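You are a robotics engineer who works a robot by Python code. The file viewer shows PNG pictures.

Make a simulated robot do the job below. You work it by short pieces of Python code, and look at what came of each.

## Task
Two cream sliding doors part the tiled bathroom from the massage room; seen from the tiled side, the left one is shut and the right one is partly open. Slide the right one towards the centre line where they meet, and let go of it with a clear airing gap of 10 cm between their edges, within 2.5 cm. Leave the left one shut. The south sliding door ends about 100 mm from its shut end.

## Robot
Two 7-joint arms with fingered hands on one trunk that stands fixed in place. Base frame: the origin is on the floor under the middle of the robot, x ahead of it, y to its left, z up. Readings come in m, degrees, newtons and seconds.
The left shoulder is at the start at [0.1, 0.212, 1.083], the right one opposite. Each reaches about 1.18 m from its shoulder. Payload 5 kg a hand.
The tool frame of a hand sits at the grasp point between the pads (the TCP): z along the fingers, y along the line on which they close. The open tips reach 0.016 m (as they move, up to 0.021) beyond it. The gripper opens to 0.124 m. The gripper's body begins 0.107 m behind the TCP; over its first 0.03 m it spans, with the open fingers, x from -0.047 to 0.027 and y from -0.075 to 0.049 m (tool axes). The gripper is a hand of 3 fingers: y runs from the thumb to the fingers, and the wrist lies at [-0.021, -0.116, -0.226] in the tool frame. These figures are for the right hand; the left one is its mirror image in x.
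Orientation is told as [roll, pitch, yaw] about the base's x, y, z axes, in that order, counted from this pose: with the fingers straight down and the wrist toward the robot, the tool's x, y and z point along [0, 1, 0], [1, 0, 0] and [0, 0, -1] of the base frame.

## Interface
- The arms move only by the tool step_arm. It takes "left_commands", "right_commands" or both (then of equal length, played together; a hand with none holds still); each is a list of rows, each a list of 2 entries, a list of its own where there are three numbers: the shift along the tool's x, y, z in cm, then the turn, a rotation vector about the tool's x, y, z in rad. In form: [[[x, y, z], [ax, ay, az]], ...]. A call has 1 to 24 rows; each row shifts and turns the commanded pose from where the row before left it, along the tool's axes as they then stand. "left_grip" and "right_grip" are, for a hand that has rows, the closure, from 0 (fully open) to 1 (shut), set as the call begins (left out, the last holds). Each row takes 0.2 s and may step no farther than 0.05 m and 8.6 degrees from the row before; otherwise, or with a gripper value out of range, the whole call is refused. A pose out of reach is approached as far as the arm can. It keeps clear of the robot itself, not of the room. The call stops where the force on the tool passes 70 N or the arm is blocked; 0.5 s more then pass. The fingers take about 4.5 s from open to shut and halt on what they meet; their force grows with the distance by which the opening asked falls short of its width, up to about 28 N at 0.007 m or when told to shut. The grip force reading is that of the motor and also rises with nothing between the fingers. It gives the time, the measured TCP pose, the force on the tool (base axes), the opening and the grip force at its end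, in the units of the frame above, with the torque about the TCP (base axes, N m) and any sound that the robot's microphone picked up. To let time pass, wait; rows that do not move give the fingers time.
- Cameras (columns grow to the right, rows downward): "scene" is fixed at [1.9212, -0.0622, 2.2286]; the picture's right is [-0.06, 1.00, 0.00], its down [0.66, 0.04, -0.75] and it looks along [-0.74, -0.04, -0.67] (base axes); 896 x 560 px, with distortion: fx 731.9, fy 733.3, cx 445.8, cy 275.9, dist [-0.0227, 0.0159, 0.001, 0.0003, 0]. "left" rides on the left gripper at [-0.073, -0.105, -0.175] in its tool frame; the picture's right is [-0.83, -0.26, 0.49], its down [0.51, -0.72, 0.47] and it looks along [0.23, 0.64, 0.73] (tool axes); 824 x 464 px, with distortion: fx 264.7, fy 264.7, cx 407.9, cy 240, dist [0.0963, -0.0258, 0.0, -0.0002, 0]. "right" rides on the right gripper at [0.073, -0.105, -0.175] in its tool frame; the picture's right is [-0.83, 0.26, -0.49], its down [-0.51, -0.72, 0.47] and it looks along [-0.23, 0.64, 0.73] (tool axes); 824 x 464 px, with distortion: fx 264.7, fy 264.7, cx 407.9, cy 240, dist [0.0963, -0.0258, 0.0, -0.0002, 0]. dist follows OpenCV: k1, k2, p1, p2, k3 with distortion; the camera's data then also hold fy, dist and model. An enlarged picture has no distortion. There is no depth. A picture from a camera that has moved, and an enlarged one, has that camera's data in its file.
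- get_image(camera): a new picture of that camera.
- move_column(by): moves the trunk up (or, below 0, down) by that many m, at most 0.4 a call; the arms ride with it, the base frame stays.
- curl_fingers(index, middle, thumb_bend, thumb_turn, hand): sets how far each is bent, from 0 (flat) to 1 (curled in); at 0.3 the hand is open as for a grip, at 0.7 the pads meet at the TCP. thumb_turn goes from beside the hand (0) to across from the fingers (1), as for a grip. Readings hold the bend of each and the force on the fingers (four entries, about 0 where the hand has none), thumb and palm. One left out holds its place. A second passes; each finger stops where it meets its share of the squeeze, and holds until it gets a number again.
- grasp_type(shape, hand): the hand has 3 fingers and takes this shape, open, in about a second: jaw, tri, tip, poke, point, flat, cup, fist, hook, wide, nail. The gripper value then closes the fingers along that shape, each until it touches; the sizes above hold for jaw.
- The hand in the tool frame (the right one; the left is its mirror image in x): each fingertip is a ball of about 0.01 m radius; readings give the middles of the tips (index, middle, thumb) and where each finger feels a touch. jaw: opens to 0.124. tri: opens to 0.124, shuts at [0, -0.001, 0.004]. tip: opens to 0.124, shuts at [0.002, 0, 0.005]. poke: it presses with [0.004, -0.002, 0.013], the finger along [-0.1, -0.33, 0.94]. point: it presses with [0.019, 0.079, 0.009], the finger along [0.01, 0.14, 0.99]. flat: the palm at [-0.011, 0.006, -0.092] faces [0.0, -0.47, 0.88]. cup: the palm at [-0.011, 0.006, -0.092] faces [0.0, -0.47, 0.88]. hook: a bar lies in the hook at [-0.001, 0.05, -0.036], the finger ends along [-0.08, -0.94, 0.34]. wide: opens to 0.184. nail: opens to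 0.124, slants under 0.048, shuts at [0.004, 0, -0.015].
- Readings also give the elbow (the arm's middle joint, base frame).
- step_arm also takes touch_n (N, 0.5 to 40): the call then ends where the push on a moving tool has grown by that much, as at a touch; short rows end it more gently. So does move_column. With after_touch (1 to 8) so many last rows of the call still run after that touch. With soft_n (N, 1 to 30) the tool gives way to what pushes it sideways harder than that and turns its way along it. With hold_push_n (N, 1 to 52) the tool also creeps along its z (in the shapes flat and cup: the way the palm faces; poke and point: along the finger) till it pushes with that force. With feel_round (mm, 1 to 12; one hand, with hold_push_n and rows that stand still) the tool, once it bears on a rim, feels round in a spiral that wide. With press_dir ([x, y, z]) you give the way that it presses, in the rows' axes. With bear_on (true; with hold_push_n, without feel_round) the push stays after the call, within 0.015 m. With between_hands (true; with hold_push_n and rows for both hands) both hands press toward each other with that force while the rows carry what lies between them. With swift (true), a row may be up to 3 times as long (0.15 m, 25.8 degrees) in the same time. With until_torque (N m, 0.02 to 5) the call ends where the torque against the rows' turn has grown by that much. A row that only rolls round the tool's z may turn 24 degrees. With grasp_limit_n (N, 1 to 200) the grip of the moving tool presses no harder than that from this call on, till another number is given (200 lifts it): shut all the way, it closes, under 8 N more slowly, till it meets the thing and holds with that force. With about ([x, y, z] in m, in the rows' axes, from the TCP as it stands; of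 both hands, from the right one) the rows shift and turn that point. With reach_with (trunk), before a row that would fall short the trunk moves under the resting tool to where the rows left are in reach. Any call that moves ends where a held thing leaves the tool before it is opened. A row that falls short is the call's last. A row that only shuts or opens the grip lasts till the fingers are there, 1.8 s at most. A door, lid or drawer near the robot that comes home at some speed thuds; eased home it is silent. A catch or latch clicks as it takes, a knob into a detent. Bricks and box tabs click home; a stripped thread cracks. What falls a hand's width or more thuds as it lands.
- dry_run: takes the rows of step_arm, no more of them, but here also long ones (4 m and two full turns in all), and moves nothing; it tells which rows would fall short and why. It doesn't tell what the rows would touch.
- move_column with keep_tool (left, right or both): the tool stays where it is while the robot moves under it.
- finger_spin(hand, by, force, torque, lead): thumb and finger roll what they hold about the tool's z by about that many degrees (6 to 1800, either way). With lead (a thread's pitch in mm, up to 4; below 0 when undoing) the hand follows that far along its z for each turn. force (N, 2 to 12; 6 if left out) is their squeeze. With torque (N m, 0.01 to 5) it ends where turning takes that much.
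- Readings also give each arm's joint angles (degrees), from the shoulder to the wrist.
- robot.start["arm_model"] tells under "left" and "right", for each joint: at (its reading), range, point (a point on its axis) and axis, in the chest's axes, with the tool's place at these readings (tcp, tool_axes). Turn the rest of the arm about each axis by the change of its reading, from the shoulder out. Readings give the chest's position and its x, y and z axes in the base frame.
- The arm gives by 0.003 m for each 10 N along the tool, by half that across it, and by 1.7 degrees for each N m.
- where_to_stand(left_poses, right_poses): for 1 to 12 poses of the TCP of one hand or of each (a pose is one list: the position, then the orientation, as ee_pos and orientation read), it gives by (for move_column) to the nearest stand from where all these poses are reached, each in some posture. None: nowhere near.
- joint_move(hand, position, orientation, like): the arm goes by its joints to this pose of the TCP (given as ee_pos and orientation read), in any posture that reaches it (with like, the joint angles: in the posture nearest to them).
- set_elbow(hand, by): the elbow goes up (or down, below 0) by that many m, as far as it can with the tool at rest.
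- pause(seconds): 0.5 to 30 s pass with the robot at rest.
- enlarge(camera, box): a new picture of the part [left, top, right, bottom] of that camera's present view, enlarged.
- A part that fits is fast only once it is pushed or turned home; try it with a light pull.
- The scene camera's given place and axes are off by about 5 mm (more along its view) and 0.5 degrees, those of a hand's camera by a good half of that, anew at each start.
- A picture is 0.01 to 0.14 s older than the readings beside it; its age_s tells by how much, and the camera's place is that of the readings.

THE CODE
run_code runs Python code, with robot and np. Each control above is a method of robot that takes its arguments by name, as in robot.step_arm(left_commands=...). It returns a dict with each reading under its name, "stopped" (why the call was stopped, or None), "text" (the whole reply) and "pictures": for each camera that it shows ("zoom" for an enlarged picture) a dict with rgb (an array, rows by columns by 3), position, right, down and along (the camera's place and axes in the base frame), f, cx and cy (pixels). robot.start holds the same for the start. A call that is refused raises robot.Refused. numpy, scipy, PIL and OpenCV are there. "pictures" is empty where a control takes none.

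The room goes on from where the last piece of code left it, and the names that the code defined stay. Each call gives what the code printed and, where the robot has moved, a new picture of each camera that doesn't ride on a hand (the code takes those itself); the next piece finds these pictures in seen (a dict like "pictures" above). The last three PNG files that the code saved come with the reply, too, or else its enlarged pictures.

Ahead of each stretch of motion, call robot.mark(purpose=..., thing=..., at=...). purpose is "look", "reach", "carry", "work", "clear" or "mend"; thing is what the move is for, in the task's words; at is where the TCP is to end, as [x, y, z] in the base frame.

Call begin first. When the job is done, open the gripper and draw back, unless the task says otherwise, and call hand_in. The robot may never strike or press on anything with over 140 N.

Request:
begin()

```text
The code runs in /workdir/runs/start0.
time_s: 0.0
left_ee_pos: [0.6819, 0.2928, 1.2149]
left_orientation: [0.0, 0.0, 0.0]
left_contact_force: [0.4, -0.9, -0.1]
left_wrist_torque: [-0.03, -0.01, -0.03]
left_opening: 0.1234
left_grasp_force: 0.0
left_shape: jaw
left_bend: [0.3, 0.3, 0.3, 0.97]
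left_finger forces: [0.0, 0.0, 0.0, 0.0, 0.0, 0.1]
left_fingertips: [[-0.0085, 0.0714, 0.004], [0.0149, 0.0707, 0.0053], [0.0004, -0.0725, 0.0014]]
left_joint angles: [125.7, 50.7, -39.1, 108.6, 73.0, -115.2, 43.7]
left_elbow: [0.4176, 0.5666, 1.1072]
right_ee_pos: [0.5712, -0.1877, 1.2151]
right_orientation: [0.1, 0.0, -0.1]
right_contact_force: [0.2, -0.2, 0.7]
right_wrist_torque: [-0.01, 0.01, 0.01]
right_opening: 0.1236
right_grasp_force: 0.0
right_shape: jaw
right_bend: [0.3, 0.3, 0.3, 0.97]
right_finger forces: [0.0, 0.0, 0.1, 0.0, 0.0, 0.1]
right_fingertips: [[0.009, 0.072, 0.0034], [-0.0157, 0.0721, 0.005], [0.0002, -0.0718, 0.0025]]
right_joint angles: [138.8, 50.3, -50.3, 122.9, -92.6, 115.2, -113.5]
right_elbow: [0.4149, -0.5607, 1.1768]
trunk travel left (down, up): [-0.272, 0.291]
chest position: [0.0832, -0.0002, 1.0949]
chest axes: [[0.8059, 0.0, -0.5921], [0.0, 1.0, 0.0], [0.5921, 0.0, 0.8059]]
at 0 s; pictures: scene
```

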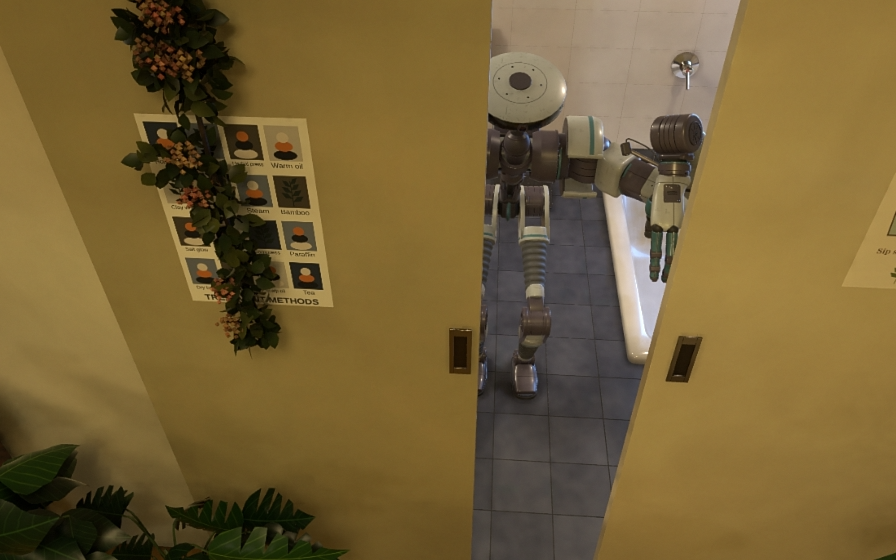

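```python
from PIL import Image
print(robot.start.keys())
P={}
for c in ['left','right','scene']:
    r=robot.get_image(camera=c)
    p=r['pictures'][c]; P[c]=p
    print(c,{k:v for k,v in p.items() if k!='rgb'})
    Image.fromarray(p['rgb']).save(f'{c}0.png')
print(robot.start['arm_model'])
```

```text
dict_keys(['stopped', 'text', 'time_s', 'left_ee_pos', 'left_orientation', 'left_contact_force', 'left_wrist_torque', 'left_opening', 'left_grasp_force', 'left_shape', 'left_bend', 'left_finger forces', 'left_fingertips', 'left_joint angles', 'left_elbow', 'right_ee_pos', 'right_orientation', 'right_contact_force', 'right_wrist_torque', 'right_opening', 'right_grasp_force', 'right_shape', 'right_bend', 'right_finger forces', 'right_fingertips', 'right_joint angles', 'right_elbow', 'trunk travel left (down, up)', 'chest position', 'chest axes', 'pictures', 'arm_model'])
left {'position': array([0.5766, 0.2182, 1.3901]), 'right': array([-0.2614, -0.8308, -0.4913]), 'down': array([-0.7224,  0.506 , -0.4712]), 'along': array([ 0.6401,  0.2317, -0.7325]), 'f': 264.7, 'cx': 407.9, 'cy': 240.0, 'fy': 264.7, 'dist': array([ 0.0963, -0.0258,  0.    , -0.0002,  0.    ]), 'model': 'radial', 'age_s': 0.036}
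right {'position': array([ 0.4656, -0.1154,  1.3916]), 'right': array([ 0.2618, -0.8302,  0.4921]), 'down': array([-0.7216, -0.5071, -0.4714]), 'along': array([ 0.6409, -0.2317, -0.7318]), 'f': 264.7, 'cx': 407.9, 'cy': 240.0, 'fy': 264.7, 'dist': array([ 0.0963, -0.0258,  0.    , -0.0002,  0.    ]), 'model': 'radial', 'age_s': 0.031}
scene {'position': array([ 1.9212, -0.0622,  2.2286]), 'right': array([-0.0593,  0.9982,  0.    ]), 'down': array([ 0.6646,  0.0395, -0.7462]), 'along': array([-0.7448, -0.0442, -0.6658]), 'f': 731.9, 'cx': 445.8, 'cy': 275.9, 'fy': 733.3, 'dist': array([-0.0227,  0.0159,  0.001 ,  0.0003,  0.    ]), 'model': 'radial', 'age_s': 0.041}
{'left': {'at': [125.75, 50.68, -39.05, 108.62, 73.03, -115.17, 43.71], 'range': [[-66.0, 170.0], [-23.0, 147.0], [-147.0, 147.0], [2.0, 144.0], [-164.0, 164.0], [-115.0, 115.0], [-172.0, 172.0]], 'point': [[0.02, 0.1279, 0.0], [0.02, 0.2117, 0.0], [0.0938, 0.3228, 0.0531], [0.2639, 0.5675, 0.21], [0.2498, 0.5009, 0.3389], [0.184, 0.3131, 0.5638], [0.2366, 0.3131, 0.548]], 'axis': [[0.0, -1.0, 0.0], [-0.5842, 0.0, 0.8116], [-0.5143, -0.7736, -0.3702], [0.8556, -0.4921, -0.1604], [0.2192, 0.6253, -0.7489], [-0.1987, -0.7229, -0.6618], [-0.9578, 0.0001, 0.2875]], 'slides': [False, False, False, False, False, False, False], 'tcp': [0.4108, 0.2917, 0.4506], 'tool_axes': [[0.0, 1.0, -0.0002], [0.806, 0.0001, 0.5919], [0.5919, -0.0001, -0.806]]}, 'right': {'at': [138.81, 50.32, -50.32, 122.85, -92.6, 115.16, -113.45], 'range': [[-66.0, 170.0], [-23.0, 147.0], [-147.0, 147.0], [2.0, 144.0], [-164.0, 164.0], [-115.0, 115.0], [-172.0, 172.0]], 'point': [[0.02, -0.128, 0.0], [0.02, -0.2117, 0.0], [0.0803, -0.3222, 0.0689], [0.2179, -0.5623, 0.2609], [0.1859, -0.4586, 0.3583], [0.0946, -0.2093, 0.4986], [0.1473, -0.2093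, 0.4828]], 'axis': [[0.0, -1.0, 0.0], [0.7525, 0.0, -0.6586], [0.4205, -0.7697, 0.4804], [-0.9028, -0.4076, 0.1371], [-0.304, 0.8303, 0.4671], [-0.263, 0.3981, -0.8788], [0.958, -0.0001, -0.2867]], 'slides': [False, False, False, False, False, False, False], 'tcp': [0.3215, -0.1879, 0.3855], 'tool_axes': [[0.0001, 1.0, 0.0001], [0.8055, -0.0001, 0.5926], [0.5926, 0.0, -0.8055]]}}
at 0 s; pictures: left0.png, right0.png, scene0.png
```

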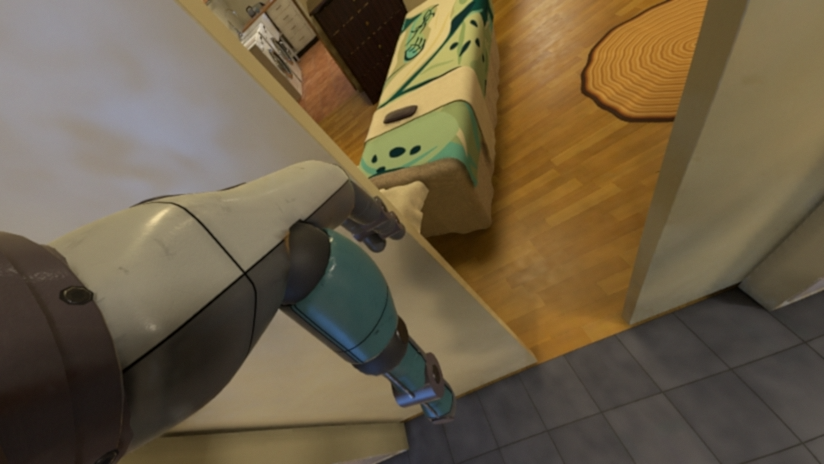

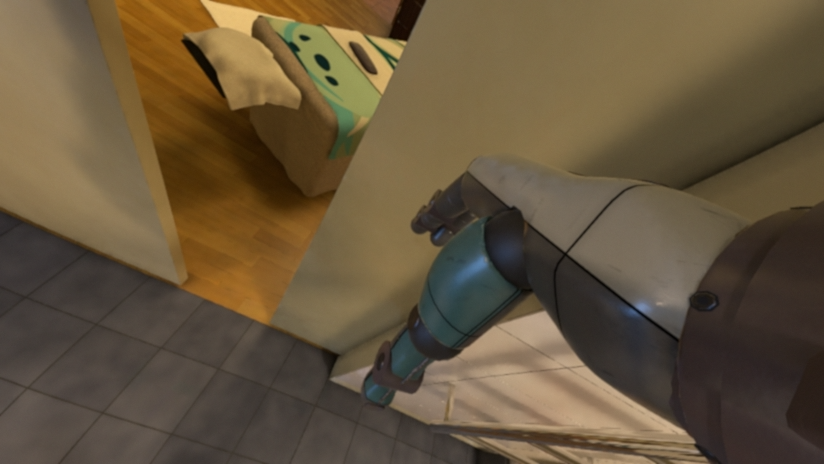

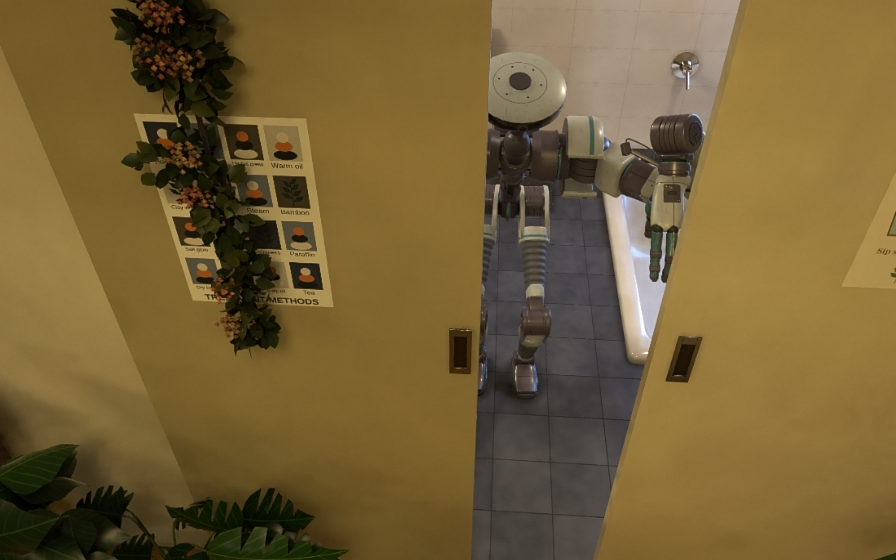

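```python
import cv2
def ray(p,u,v):
    K=np.array([[p['f'],0,p['cx']],[0,p.get('fy',p['f']),p['cy']],[0,0,1.]])
    d=np.array(p.get('dist',np.zeros(5)),float) if p.get('dist') is not None else np.zeros(5)
    n=cv2.undistortPointsIter(np.array([[[u,v]]],float),K,d,None,None,(3,100,1e-9))[0,0]
    r=n[0]*np.array(p['right'])+n[1]*np.array(p['down'])+np.array(p['along'])
    return np.array(p['position']),r/np.linalg.norm(r)
def hit(p,u,v,ax,val):
    o,r=ray(p,u,v); return o+r*(val-o[ax])/r[ax]
def proj(p,X):
    X=np.array(X,float)-p['position']
    c=np.array([X@p['right'],X@p['down'],X@p['along']])
    K=np.array([[p['f'],0,p['cx']],[0,p.get('fy',p['f']),p['cy']],[0,0,1.]])
    d=np.array(p.get('dist',np.zeros(5)),float) if p.get('dist') is not None else np.zeros(5)
    return cv2.projectPoints(c[None],np.zeros(3),np.zeros(3),K,d)[0][0,0]
np.set_printoptions(precision=4,suppress=True)
for c,pts in [('left',[(538,363),(629,325),(622,318),(740,285),(770,309),(406,421)]),('right',[(180,285),(188,278),(271,324),(338,355),(331,380)])]:
    for q in pts: print(c,q,hit(P[c],*q,2,0))
Z={}
for n,(c,b) in enumerate([('scene',[420,300,520,400]),('left',[480,250,700,400]),('right',[130,220,380,400])]):
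    Z[n]=robot.enlarge(camera=c,box=b)['pictures']['zoom']
    print(Z[n]['rgb'].shape)
    Image.fromarray(Z[n]['rgb']).save(f'z{n}.png')
```

```text
left (538, 363) [0.8035 0.2943 0.    ]
left (629, 325) [ 0.8112 -0.0807  0.    ]
left (622, 318) [ 0.8418 -0.0786  0.    ]
left (740, 285) [ 0.8027 -0.4402  0.    ]
left (770, 309) [ 0.708  -0.4391  0.    ]
left (406, 421) [0.7979 0.9816 0.    ]
right (180, 285) [0.8233 0.3037 0.    ]
right (188, 278) [0.8597 0.3014 0.    ]
right (271, 324) [ 0.8213 -0.0798  0.    ]
right (338, 355) [ 0.8159 -0.4212  0.    ]
right (331, 380) [ 0.7115 -0.4381  0.    ]
(563, 896, 3)
(460, 824, 3)
(460, 824, 3)
at 0 s; pictures: z0.png, z1.png, z2.png
```

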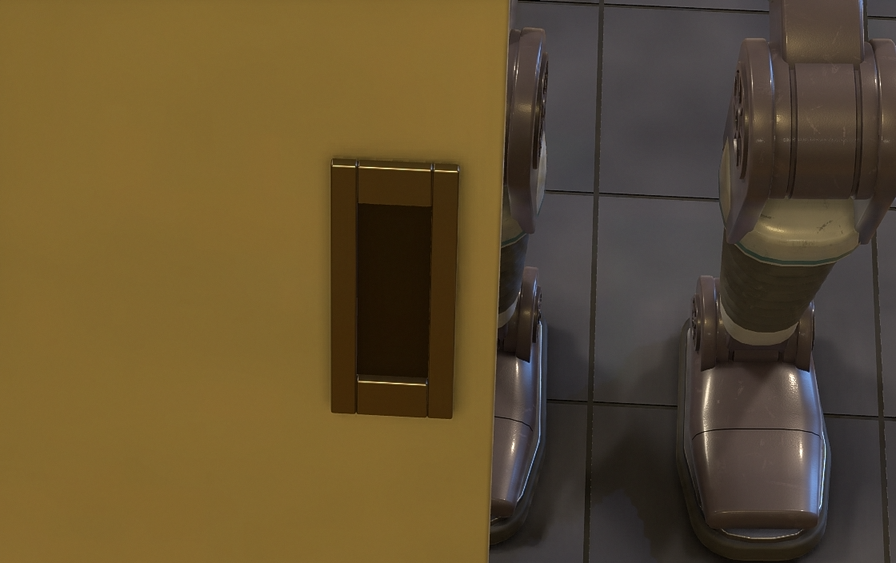

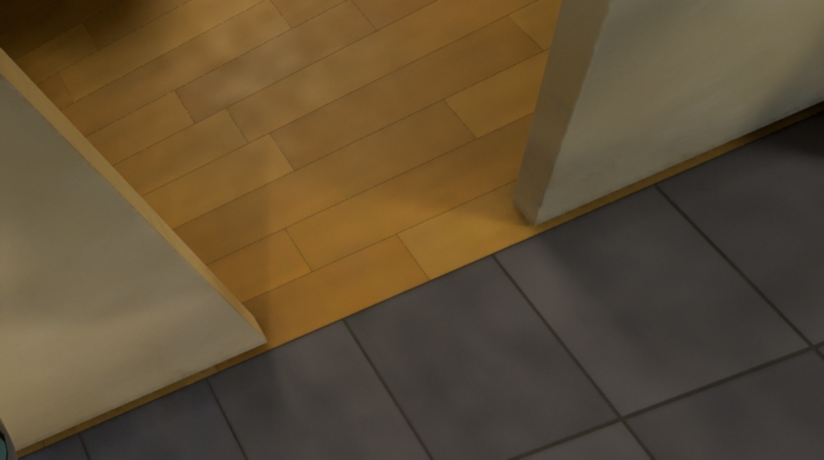

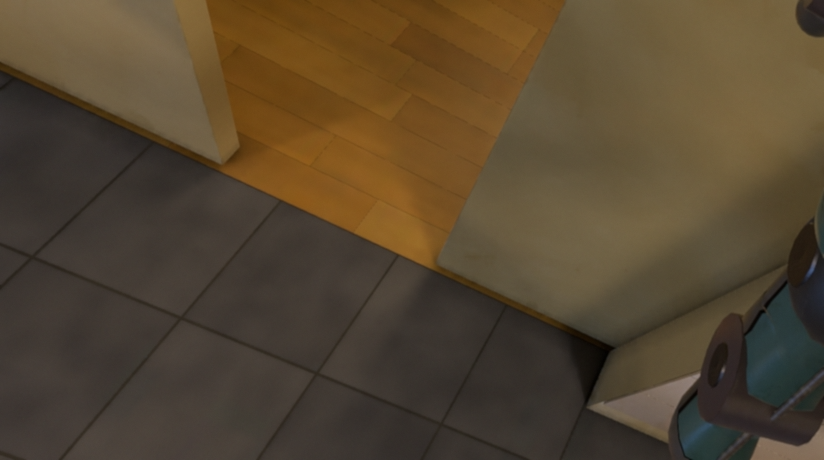

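```python
for q in [(332,160),(459,165),(452,417),(331,412),(358,205),(428,378)]:
    print(q,hit(Z[0],*q,0,0.853))
for q in [(491,0),(472,558),(745,0),(598,558),(740,0),(594,558)]:
    print(q,hit(P['scene'],*q,0,0.85),hit(P['scene'],*q,0,0.81))
for c in ['left','right']:
    print(c,proj(P[c],[0.81,-0.12,1.05]),proj(P[c],[0.81,0.34,1.05]))
for n,(c,b) in enumerate([('left',[600,0,824,160]),('right',[300,80,540,260])]):
    Z[n+3]=robot.enlarge(camera=c,box=b)['pictures']['zoom']
    Image.fromarray(Z[n+3]['rgb']).save(f'z{n+3}.png')
```

```text
(332, 160) [ 0.853  -0.118   1.1271]
(459, 165) [ 0.853  -0.0708  1.1273]
(452, 417) [ 0.853  -0.0702  0.9852]
(331, 412) [ 0.853  -0.1179  0.9849]
(358, 205) [ 0.853  -0.1081  1.1035]
(428, 378) [ 0.853  -0.0801  1.0077]
(491, 0) [ 0.85   -0.0593  1.8172] [ 0.81   -0.0592  1.8018]
(472, 558) [ 0.85   -0.0474  0.1477] [ 0.81   -0.0468  0.0699]
(745, 0) [0.85   0.3064 1.8266] [0.81   0.3201 1.8116]
(598, 558) [0.85   0.3209 0.1893] [0.81   0.3352 0.1132]
(740, 0) [0.85   0.2993 1.8265] [0.81   0.3128 1.8114]
(594, 558) [0.85   0.3095 0.188 ] [0.81   0.3233 0.1118]
left [756.3469  78.378 ] [410.9362 273.0967]
right [366.0827 191.9588] [ 49.1351 -10.4319]
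at 0 s; pictures: z3.png, z4.png
```

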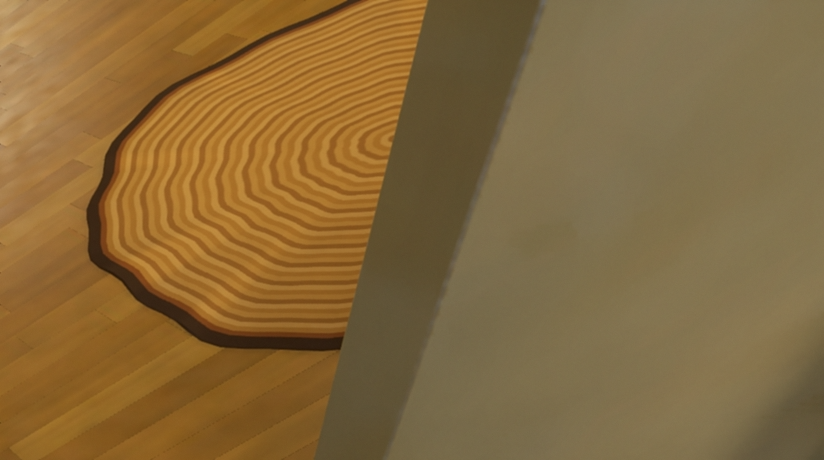

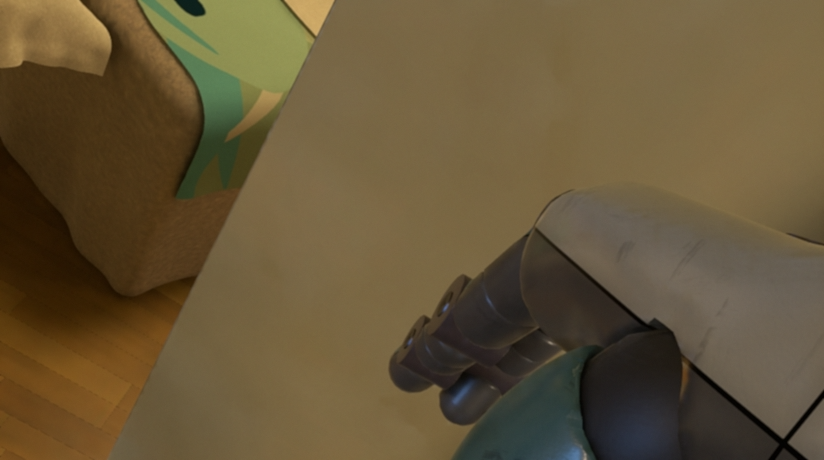

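```python
for n,(c,b) in enumerate([('scene',[600,100,740,300]),('left',[160,0,440,220]),('right',[40,0,240,150])]):
    Z[n+5]=robot.enlarge(camera=c,box=b)['pictures']['zoom']
    Image.fromarray(Z[n+5]['rgb']).save(f'z{n+5}.png')
    print({k:v for k,v in Z[n+5].items() if k!='rgb'})
```

```text
{'position': array([ 1.9212, -0.0622,  2.2286]), 'right': array([-0.0593,  0.9982,  0.    ]), 'down': array([ 0.6646,  0.0395, -0.7462]), 'along': array([-0.7448, -0.0442, -0.6658]), 'f': 2055.1, 'cx': -183.5, 'cy': 495.7, 'age_s': 0.041}
{'position': array([0.5766, 0.2182, 1.3901]), 'right': array([-0.2614, -0.8308, -0.4913]), 'down': array([-0.7224,  0.506 , -0.4712]), 'along': array([ 0.6401,  0.2317, -0.7325]), 'f': 585.0, 'cx': 634.8, 'cy': 501.5, 'age_s': 0.036}
{'position': array([ 0.4656, -0.1154,  1.3916]), 'right': array([ 0.2618, -0.8302,  0.4921]), 'down': array([-0.7216, -0.5071, -0.4714]), 'along': array([ 0.6409, -0.2317, -0.7318]), 'f': 863.2, 'cx': 1219.9, 'cy': 729.1, 'age_s': 0.031}
at 0 s; pictures: z5.png, z6.png, z7.png
```

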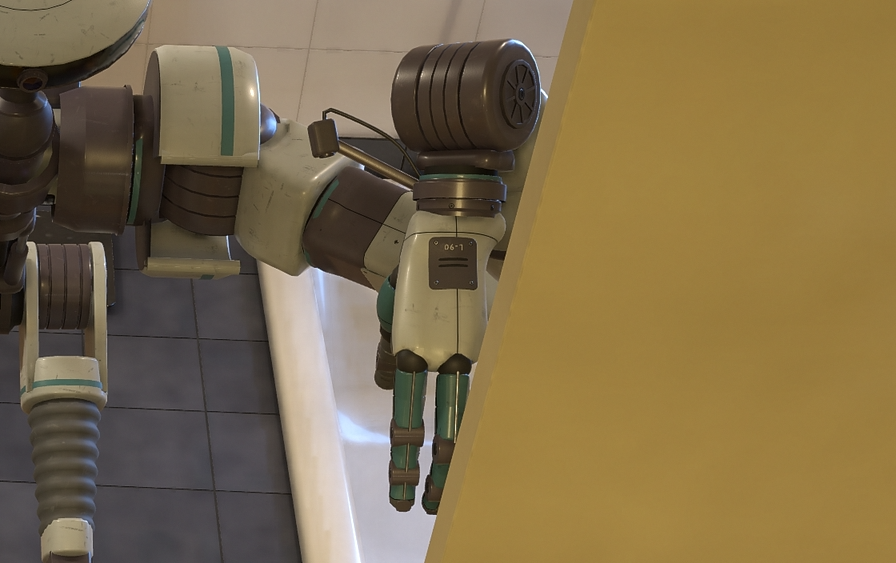

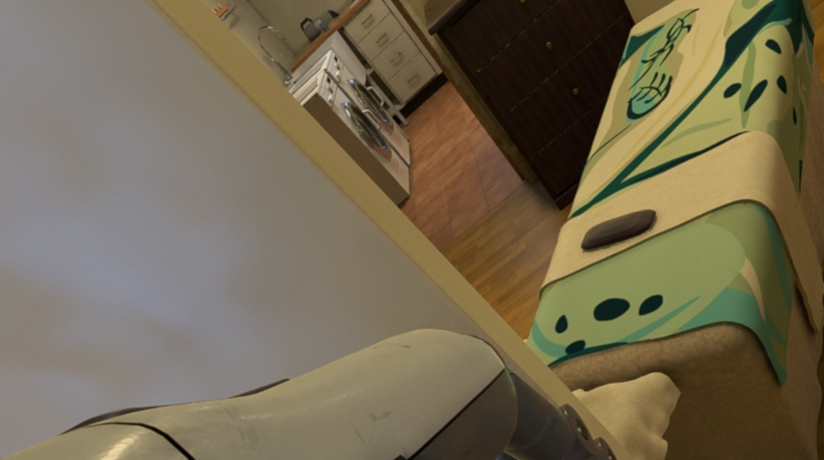

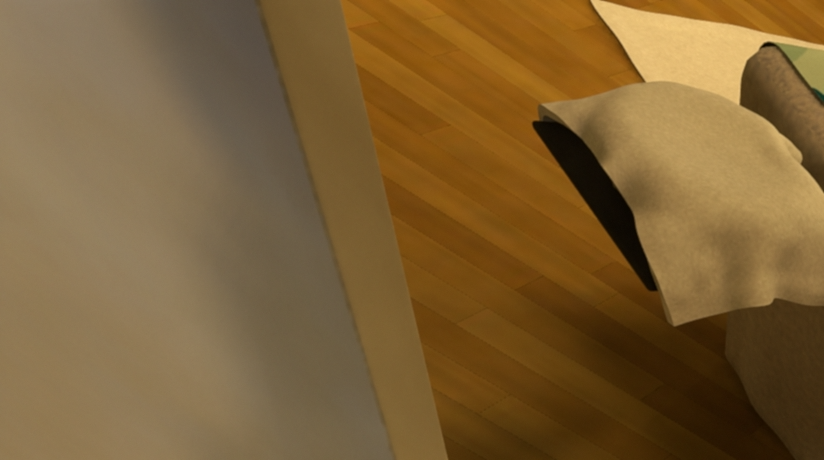

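```python
from scipy.optimize import least_squares
from scipy.spatial.transform import Rotation as Rot
from scipy.ndimage import map_coordinates, gaussian_filter
def refine(p,a,b,w=4,n=12):
    im=gaussian_filter(p['rgb'].astype(float),(1,1,0)); a=np.array(a,float);b=np.array(b,float)
    t=(b-a)/np.linalg.norm(b-a); nn=np.array([-t[1],t[0]]); out=[]
    s=np.arange(-w,w+.01,.25); offs=[];fs=np.linspace(.06,.94,n)
    for f in fs:
        c=a+(b-a)*f; g=0
        prof=np.zeros((len(s),3))
        for k in range(-4,5):
            q=c+t*k+s[:,None]*nn
            prof+=np.stack([map_coordinates(im[...,j],[q[:,1],q[:,0]],order=1,mode='nearest') for j in range(3)],1)
        g=np.linalg.norm(np.gradient(prof,axis=0),axis=1); offs.append(s[np.argmax(g)])
    offs=np.array(offs); co=least_squares(lambda z:z[0]+z[1]*fs-offs,[0,0],loss='soft_l1',f_scale=.5).x
    return [a+(b-a)*f+nn*(co[0]+co[1]*f) for f in (.05,.95)],co
S=P['scene']
L=[('left',Z[6],'LN',(146,0),(470,322)),('left',Z[6],'LF',(205,0),(524,340)),('left',Z[3],'RF',(428,0),(315,459)),('left',Z[3],'RN',(545,0),(386,459)),
('left',Z[1],'LN',(0,74),(266,343)),('left',Z[1],'LF',(0,49),(254,317)),('left',Z[1],'RN',(610,0),(535,224)),('left',Z[1],'RF',(561,0),(513,200)),
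('right',Z[7],'LN',(258,0),(394,459)),('right',Z[7],'LF',(341,0),(448,459)),('right',Z[4],'RN',(335,0),(111,459)),
('right',Z[2],'LN',(175,0),(221,163)),('right',Z[2],'LF',(206,0),(239,147)),('right',Z[2],'RN',(566,0),(437,263)),
('scene',Z[5],'LN',(574,0),(425,562)),('scene',Z[5],'LF',(595,0),(444,562)),('scene',Z[0],'RF',(510,0),(489,562)),('scene',S,'RF',(491,0),(472,558)),('scene',S,'LN',(741,0),(594,558))]
obs=[]
for c,p,e,a,b in L:
    pts,co=refine(p,a,b); print(c,e,co)
    for q in pts: obs.append((c,e,*ray(p,*q)))
bot=[('left','LN',*ray(Z[1],267,343)),('left','RN',*ray(Z[1],535,224)),('right','LN',*ray(Z[2],221,163)),('right','RN',*ray(Z[2],437,263)),('right','LF',*ray(Z[2],239,147))]
ci={'left':0,'right':1,'scene':2}
def res(z):
    xn,th,yL,yR,yaw,zb=z[:6]; C=z[6:].reshape(3,6)
    E={'LN':(xn+yaw*yL,yL),'LF':(xn+th+yaw*yL,yL),'RN':(xn+yaw*yR,yR),'RF':(xn+th+yaw*yR,yR)}
    R=[]
    for c,e,o,r in obs:
        k=C[ci[c]]; o2=o+k[:3]; r2=Rot.from_rotvec(k[3:]).apply(r)
        d=np.array(E[e])-o2[:2]; d/=np.linalg.norm(d)
        R.append((d[0]*r2[1]-d[1]*r2[0])/0.001)
    for c,e,o,r in bot:
        k=C[ci[c]]; o2=o+k[:3]; r2=Rot.from_rotvec(k[3:]).apply(r)
        d=np.array([*E[e],zb])-o2; d/=np.linalg.norm(d); R+=list((d-r2)/0.002)
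    for i,(sp,sr) in enumerate([(.002,.004),(.002,.004),(.005,.007)]):
        R+=list(C[i,:3]/sp)+list(C[i,3:]/sr)
    R+= [yaw/0.03,(zb-.01)/.006]
    return np.array(R)
sol=least_squares(res,np.r_[.81,.04,.3,-.07,0,.01,np.zeros(18)])
print(sol.x[:6],sol.x[6:].reshape(3,6)); print(np.sqrt(np.diag(np.linalg.inv(sol.jac.T@sol.jac)))[:6]); print(sol.fun.round(1))
```

```text
left LN [ 2.4858 -7.2028]
left LF [ 1.3048 -0.2613]
left RF [0.5119 1.0175]
left RN [ 5.0001 -5.8362]
left LN [-1.2157 -0.8554]
left LF [-1.3032  1.1475]
left RN [-0.8981  2.0418]
left RF [-0.4214  1.7083]
right LN [-1.7589 -0.4302]
right LF [ 0.609  -0.4393]
right RN [1.0719 2.7707]
right LN [ 2.0366 -2.1825]
right LF [ 0.6771 -1.3542]
right RN [0.9448 1.2799]
scene LN [1.1733 0.3978]
scene LF [1.3051 2.1072]
scene RF [-0.3748  1.1611]
scene RF [-1.1447  2.5913]
scene LN [0.6838 0.18  ]
[ 0.8124  0.0367  0.2956 -0.073  -0.004   0.0121] [[ 0.0024  0.0002 -0.      0.0033 -0.0002  0.0023]
 [-0.0024  0.0004 -0.0002 -0.0033  0.0035  0.004 ]
 [ 0.0001 -0.004  -0.     -0.0041  0.0003  0.009 ]]
[0.002  0.0004 0.0019 0.0016 0.0053 0.005 ]
[ 5.  -3.8 -1.5 -0.2 -0.5 -0.1  1.1 -1.4 -1.1  0.8  0.4  0.9  0.1  0.2
  0.3  0.6 -0.7 -0.9  0.6  0.2 -0.   0.2  0.2  0.3  0.  -0.2  0.1  0.5
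 -0.1 -0.   0.3  0.2 -0.4 -0.2  0.1  0.4 -0.2 -0.1  1.1 -0.8  0.1 -0.1
  0.6 -0.1 -0.3 -0.7 -0.3 -0.3  1.  -0.   0.4  0.2  0.2  1.2  0.1 -0.
  0.8 -0.   0.6 -1.2  0.2 -0.1 -0.8  0.9  1.   0.  -0.8 -0.  -0.6  0.
  1.3 -0.1  0.4]
at 0 s; pictures: none, as the robot has not moved
```

```python
R0=np.array([[0,1,0],[1,0,0],[0,0,-1.]]).T
def Rof(o): return Rot.from_euler('xyz',o,degrees=True).as_matrix()@R0
def Oof(R): return Rot.from_matrix(R@R0.T).as_euler('xyz',degrees=True)
def rows(p0,Ra,path):
    out=[];p=np.array(p0,float);R=Ra
    for q,Rq in path:
        out.append([(R.T@(np.array(q)-p)*100).tolist(),Rot.from_matrix(R.T@Rq).as_rotvec().tolist()]);p=np.array(q,float);R=Rq
    return out
th=np.radians(30)
Rg=np.array([[0,0,-1],[np.cos(th),np.sin(th),0],[np.sin(th),-np.cos(th),0]]).T
print(Oof(Rg),np.linalg.det(Rg))
st=robot.start
p0=np.array(st['left_ee_pos']);Ra=Rof(st['left_orientation'])
B=np.array([p0,[0.675,0.15,1.13],[0.831,0.14,1.055],[0.831,-0.02,1.055]])
rv=Rot.from_matrix(Ra.T@Rg).as_rotvec()
N=20;path=[]
for i in range(1,N+1):
    u=i/N; s=0.5*u+0.5*(3*u*u-2*u**3)
    q=(1-s)**3*B[0]+3*(1-s)**2*s*B[1]+3*(1-s)*s*s*B[2]+s**3*B[3]
    path.append((q,Ra@Rot.from_rotvec(rv*min(1,s/0.9)).as_matrix()))
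H=np.array([[x,y,z] for x in(-.031,.04) for y,z in [(.091,.015),(.091,-.04),(-.083,.015),(.049,-.107),(.049,-.137),(-.075,-.137)]]+[[-.09,-.105,-.175],[.021,-.07,-.26]])
def boxd(X,lo,hi): return np.linalg.norm(np.maximum(0,np.maximum(np.array(lo)-X[:,:2],X[:,:2]-np.array(hi))),axis=1).min()
for q,R in path:
    X=q+H@R.T; print(q,round(boxd(X,[.81,.296],[.852,2]),3),round(boxd(X,[.81,-2],[.852,-.073]),3))
rw=rows(p0,Ra,path)
print(max(np.linalg.norm(r[0]) for r in rw),max(np.degrees(np.linalg.norm(r[1])) for r in rw))
full=rows(p0,Ra,path+[([.831,-.13,1.055],Rg),([.831,.14,1.055],Rg),([.65,.16,1.055],Rg)])
print(robot.dry_run(left_commands=full)['text'])
```

```text
[-90.   0.  30.] 1.0
[0.6817 0.2809 1.2076] 0.038 0.325
[0.6825 0.2669 1.1987] 0.037 0.312
[0.6848 0.2518 1.1885] 0.036 0.298
[0.6889 0.2359 1.1771] 0.036 0.284
[0.6952 0.2198 1.1649] 0.035 0.269
[0.7036 0.2039 1.1523] 0.037 0.256
[0.7141 0.1883 1.1395] 0.042 0.243
[0.7263 0.173  1.1268] 0.05 0.232
[0.7397 0.1579 1.1146] 0.061 0.222
[0.7539 0.1428 1.1031] 0.056 0.206
[0.7681 0.1276 1.0926] 0.051 0.183
[0.7818 0.1119 1.0833] 0.052 0.161
[0.7944 0.0956 1.0754] 0.058 0.139
[0.8053 0.0787 1.0689] 0.071 0.119
[0.8144 0.0613 1.0637] 0.087 0.099
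[0.8213 0.0436 1.06  ] 0.106 0.081
[0.8262 0.0259 1.0574] 0.127 0.066
[0.8292 0.009  1.0559] 0.144 0.053
[ 0.8306 -0.0066  1.0552] 0.16 0.045
[ 0.831 -0.02   1.055] 0.173 0.043
2.3642822586348933 6.503700262835118
left hand would fall short: row 23 (row 23: joint 4 at its end (1 is at the shoulder); short by 0.006 m and 0.0 degrees; the last pose is in reach with the trunk moved by 0.05 m; with reach_with the robot looks for a place from which the rows are in reach)
left fingertips at the last pose, as now bent (base frame): [[0.713, 0.191, 1.064], [0.713, 0.19, 1.039], [0.588, 0.121, 1.055]]
at 0 s; pictures: scene
```

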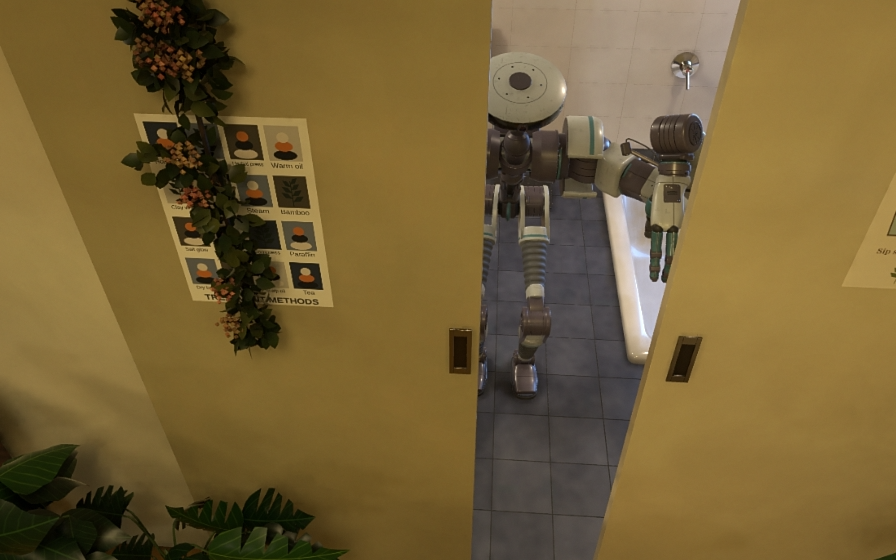

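```python
def show(r,h='left'):
    print('stopped',r['stopped'])
    for k,v in r.items():
        if k.startswith(h) or k in('time_s',) or 'sound' in k: print(k,v)
robot.mark(purpose='reach',thing='right sliding door',at=[0.831,-0.128,1.055])
r=robot.step_arm(left_commands=rw); show(r)
cur=(path[-1][0].copy(),Rg)
pl=robot.get_image(camera='left')['pictures']['left']; Image.fromarray(pl['rgb']).save('l1.png')
pr=robot.get_image(camera='right')['pictures']['right']; Image.fromarray(pr['rgb']).save('r1.png')
zs=robot.enlarge(camera='scene',box=[420,230,680,410])['pictures']['zoom']; Image.fromarray(zs['rgb']).save('s1.png')
```

```text
stopped None
time_s 4.5
left_ee_pos [0.8316, -0.0213, 1.055]
left_orientation [-89.9, 0.1, 30.2]
left_contact_force [1.2, 0.3, 0.2]
left_wrist_torque [-0.02, 0.0, -0.01]
left_opening 0.1234
left_grasp_force 0.0
left_shape jaw
left_bend [0.3, 0.3, 0.3, 0.97]
left_finger forces [0.0, 0.0, 0.1, 0.0, 0.0, 0.0]
left_fingertips [[-0.0085, 0.0714, 0.004], [0.0161, 0.0721, 0.0052], [0.0004, -0.0725, 0.0014]]
left_joint angles [75.2, 23.4, -31.9, 119.1, 8.6, -51.9, 121.4]
left_elbow [0.4032, 0.3838, 0.7526]
left joints allow a turn about the tool's z of [340.0, -110.0]
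at 4 s; pictures: scene, l1.png, r1.png, s1.png
```

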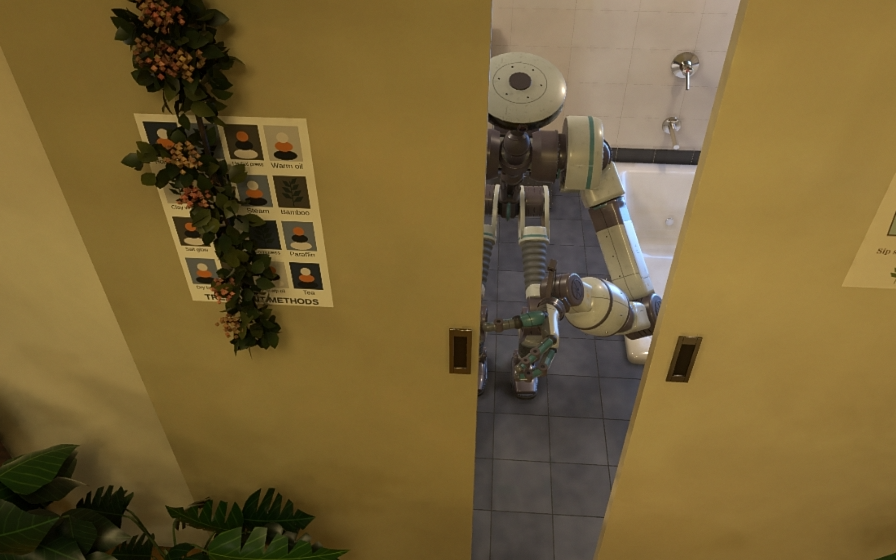

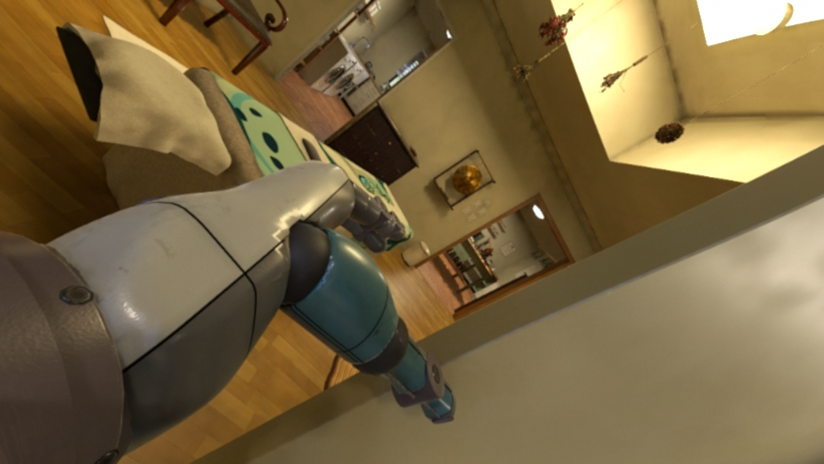

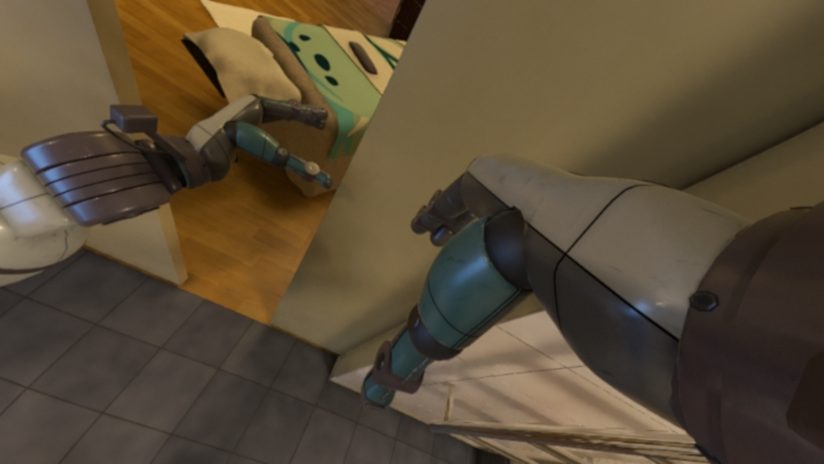

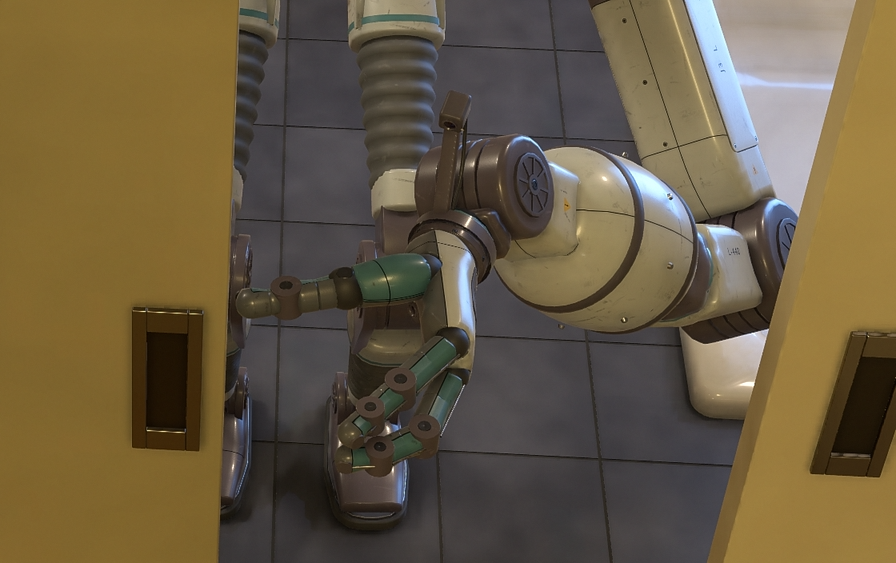

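```python
C=sol.x[6:].reshape(3,6)
def corr(p,c):
    k=C[ci[c]];q=dict(p);Rk=Rot.from_rotvec(k[3:])
    q['position']=np.array(p['position'])+k[:3]
    for a in('right','down','along'): q[a]=Rk.apply(np.array(p[a]))
    return q
zc=corr(zs,'scene'); T=np.array(r['left_ee_pos']);Rm=Rof(r['left_orientation'])
for t in r['left_fingertips']:
    X=T+Rm@np.array(t); print(X,proj(zc,X),proj(corr(pr,'right'),X),proj(pl,X))
def tri(rs):
    A=sum(np.eye(3)-np.outer(d,d) for o,d in rs); b=sum((np.eye(3)-np.outer(d,d))@o for o,d in rs); return np.linalg.solve(A,b)
k=tri([ray(zc,455,342),ray(corr(pr,'right'),257,108)]); print('knuckle',k,k-T)
for q in [(475,290),(476,360)]: print('back',hit(zc,*q,2,1.055)-T)
z0=corr(Z[0],'scene')
for q in [(358,205),(428,378),(498,300)]: print(q,hit(z0,*q,0,0.852))
for q in [(823,197),(620,285),(280,455)]: print('RN',hit(pl,*q,0,0.812))
for q in [(823,148),(600,251),(200,460)]: print('RF',hit(pl,*q,0,0.85))
```

```text
[0.8953 0.0112 1.0634] [347.9321 430.1986] [323.5654 115.6311] [395.2727 229.1587]
[0.8965 0.0105 1.0388] [344.7051 455.5316] [320.8442 126.4308] [375.7402 241.8902]
[ 0.7696 -0.059   1.0547] [247.9286 300.3957] [326.1821 182.3084] [434.856  396.6292]
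knuckle [0.8136 0.0826 1.0658] [-0.018   0.1039  0.0108]
back [-0.0824  0.1248  0.    ]
back [-0.0138  0.1223  0.    ]
(358, 205) [ 0.852  -0.1265  1.1029]
(428, 378) [ 0.852  -0.0988  1.0071]
(498, 300) [ 0.852  -0.0727  1.054 ]
RN [ 0.812  -0.0813  1.293 ]
RN [ 0.812  -0.0807  1.1871]
RN [ 0.812  -0.0917  0.868 ]
RF [ 0.85   -0.083   1.3355]
RF [ 0.85   -0.0802  1.1987]
RF [ 0.85   -0.0862  0.7256]
at 4 s; pictures: none, as the robot has not moved
```

```python
zl=robot.enlarge(camera='left',box=[440,170,760,380])['pictures']['zoom']; 
im=zl['rgb'].copy(); zlc=corr(zl,'left')
for x in (0.8127,0.8494):
    for zz in np.arange(1.0,1.35,.02):
        u=proj(zlc,[x,-0.073,zz]); cv2.circle(im,(int(round(u[0])),int(round(u[1]))),2,(255,0,0),-1)
Image.fromarray(im).save('l2.png')
```

```text
at 4 s; pictures: l2.png
```

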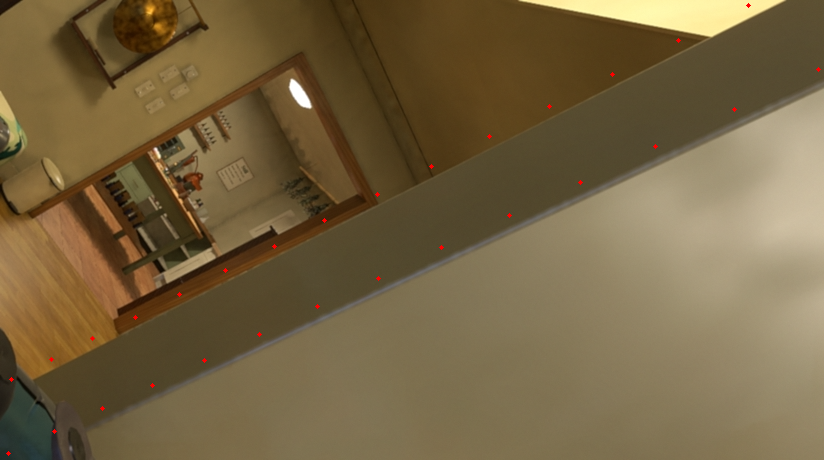

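```python
def line(a,b,n,R,ease=0.6):
    out=[]
    for i in range(1,n+1):
        u=i/n; s=(1-ease)*u+ease*(3*u*u-2*u**3); out.append((np.array(a)+(np.array(b)-np.array(a))*s,R))
    return out
G=np.array([0.828,-0.126,1.057])
robot.mark(purpose='reach',thing='right sliding door',at=G.tolist())
r=robot.step_arm(left_commands=rows(*cur,line(cur[0],G,8,Rg)),left_grip=0.25); show(r)
cur=(G.copy(),Rg)
def pics(box=[420,260,620,400]):
    global pl,pr,zs
    pl=robot.get_image(camera='left')['pictures']['left']; Image.fromarray(pl['rgb']).save('l1.png')
    pr=robot.get_image(camera='right')['pictures']['right']; Image.fromarray(pr['rgb']).save('r1.png')
    zs=robot.enlarge(camera='scene',box=box)['pictures']['zoom']; Image.fromarray(zs['rgb']).save('s1.png')
pics([420,290,560,390])
```

```text
stopped None
time_s 6.6
left_ee_pos [0.8265, -0.1292, 1.0582]
left_orientation [-89.9, 0.0, 30.2]
left_contact_force [0.4, -0.1, 0.1]
left_wrist_torque [-0.02, 0.03, 0.01]
left_opening 0.0923
left_grasp_force 0.1
left_shape jaw
left_bend [0.4, 0.4, 0.4, 0.99]
left_finger forces [0.0, 0.0, 0.1, 0.0, 0.0, 0.1]
left_fingertips [[-0.0074, 0.0556, 0.0052], [0.015, 0.056, 0.0054], [0.0, -0.0577, 0.0039]]
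left_joint angles [77.3, 11.7, -37.6, 115.1, -1.8, -56.2, 122.4]
left_elbow [0.429, 0.2894, 0.7452]
left joints allow a turn about the tool's z of [330.0, -110.0]
at 7 s; pictures: scene, l1.png, r1.png, s1.png
```

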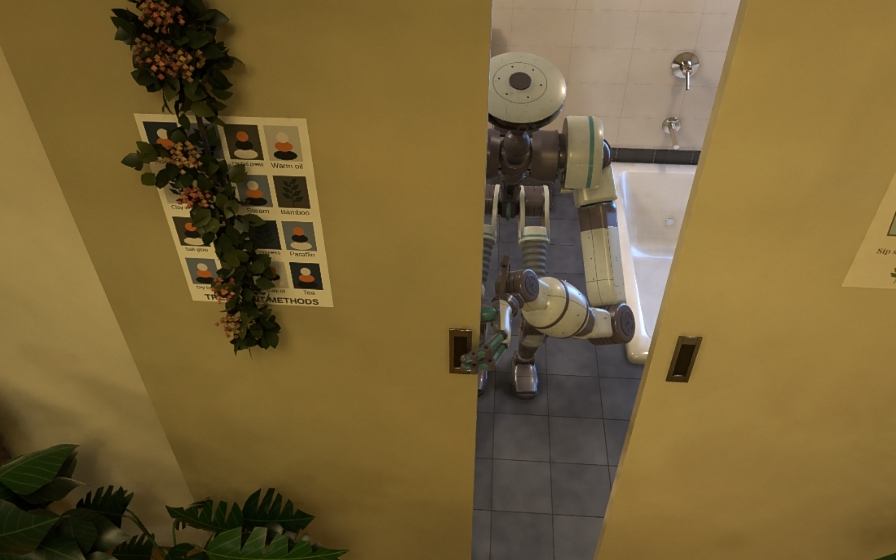

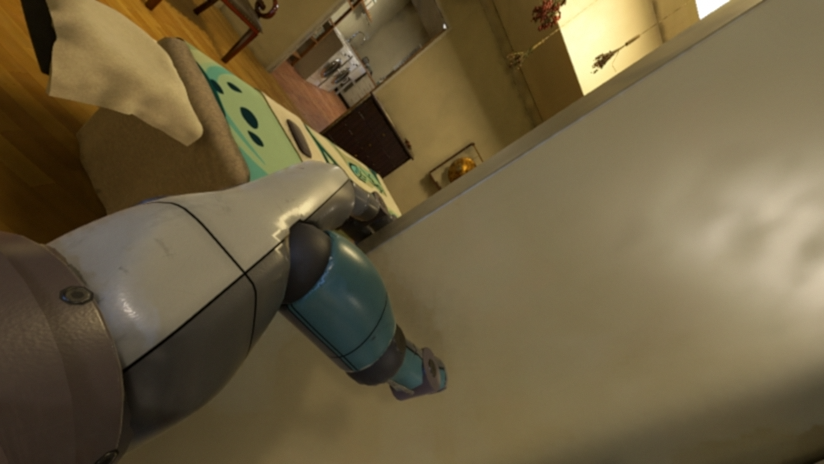

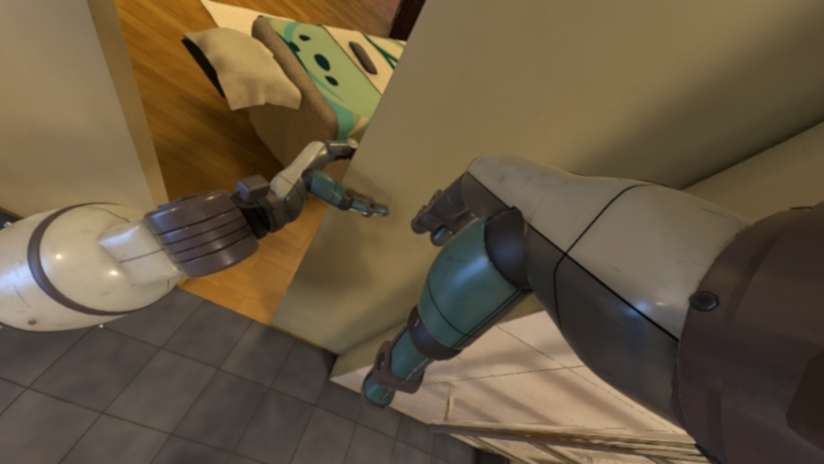

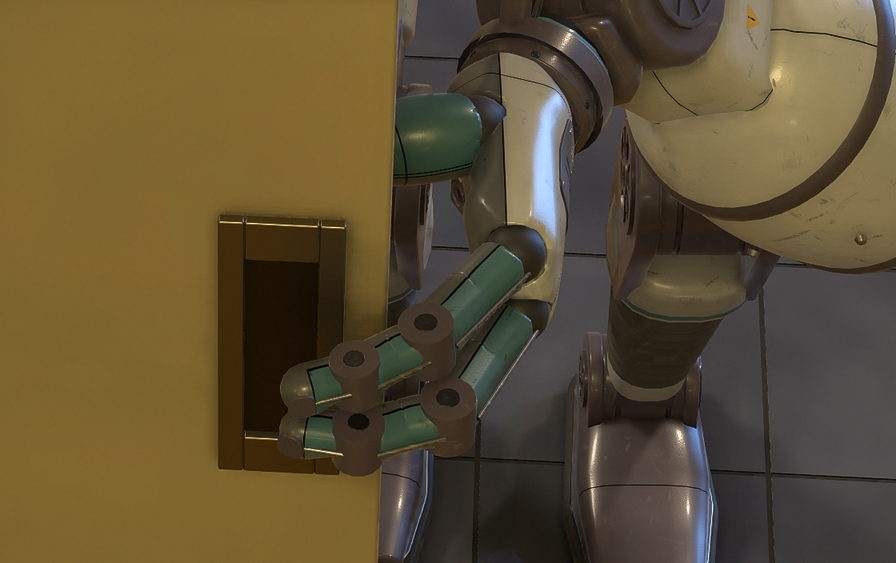

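```python
zero=[[0,0,0],[0,0,0]]
r=robot.step_arm(left_commands=[zero],left_grip=1.0,grasp_limit_n=22); show(r); print(r['text'][-400:])
pics([420,290,560,390])
```

```text
stopped None
time_s 9.5
left_ee_pos [0.8288, -0.1273, 1.0566]
left_orientation [-90.0, 0.1, 29.1]
left_contact_force [1.5, 1.5, 0.8]
left_mean force [0.55, 0.28, -0.08]
left_wrist_torque [-0.12, 0.04, -0.76]
left_opening 0.0436
left_grasp_force 22.3
left_shape jaw
left_bend [0.55, 0.59, 0.56, 1.0]
left_finger forces [14.9, 7.6, 0.0, 0.0, 19.3, 0.1]
left_fingertips [[-0.0088, 0.0343, 0.0046], [0.0159, 0.0273, 0.0043], [-0.0007, -0.0329, 0.0027]]
left_touch [[-0.0112, 0.0396, -0.0312], [0.016, 0.0208, 0.0021], [0.0002, -0.0259, 0.0072]]
left_joint angles [77.5, 12.4, -37.5, 115.0, -0.1, -55.1, 122.1]
left_elbow [0.4341, 0.2911, 0.7455]
left joints allow a turn about the tool's z of [330.0, -110.0]
], [-0.0157, 0.0721, 0.005], [0.0002, -0.0718, 0.0025]]
right_joint angles: [138.8, 50.3, -50.3, 122.9, -92.6, 115.2, -113.5]
right_elbow: [0.4141, -0.5625, 1.1754]
left joints allow a turn about the tool's z of: [330.0, -110.0]
trunk travel left (down, up): [-0.272, 0.291]
chest position: [0.0834, -0.0, 1.095]
chest axes: [[0.8058, -0.0001, -0.5922], [0.0, 1.0, -0.0002], [0.5922, 0.0001, 0.8058]]
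at 9 s; pictures: scene, l1.png, r1.png, s1.png
```

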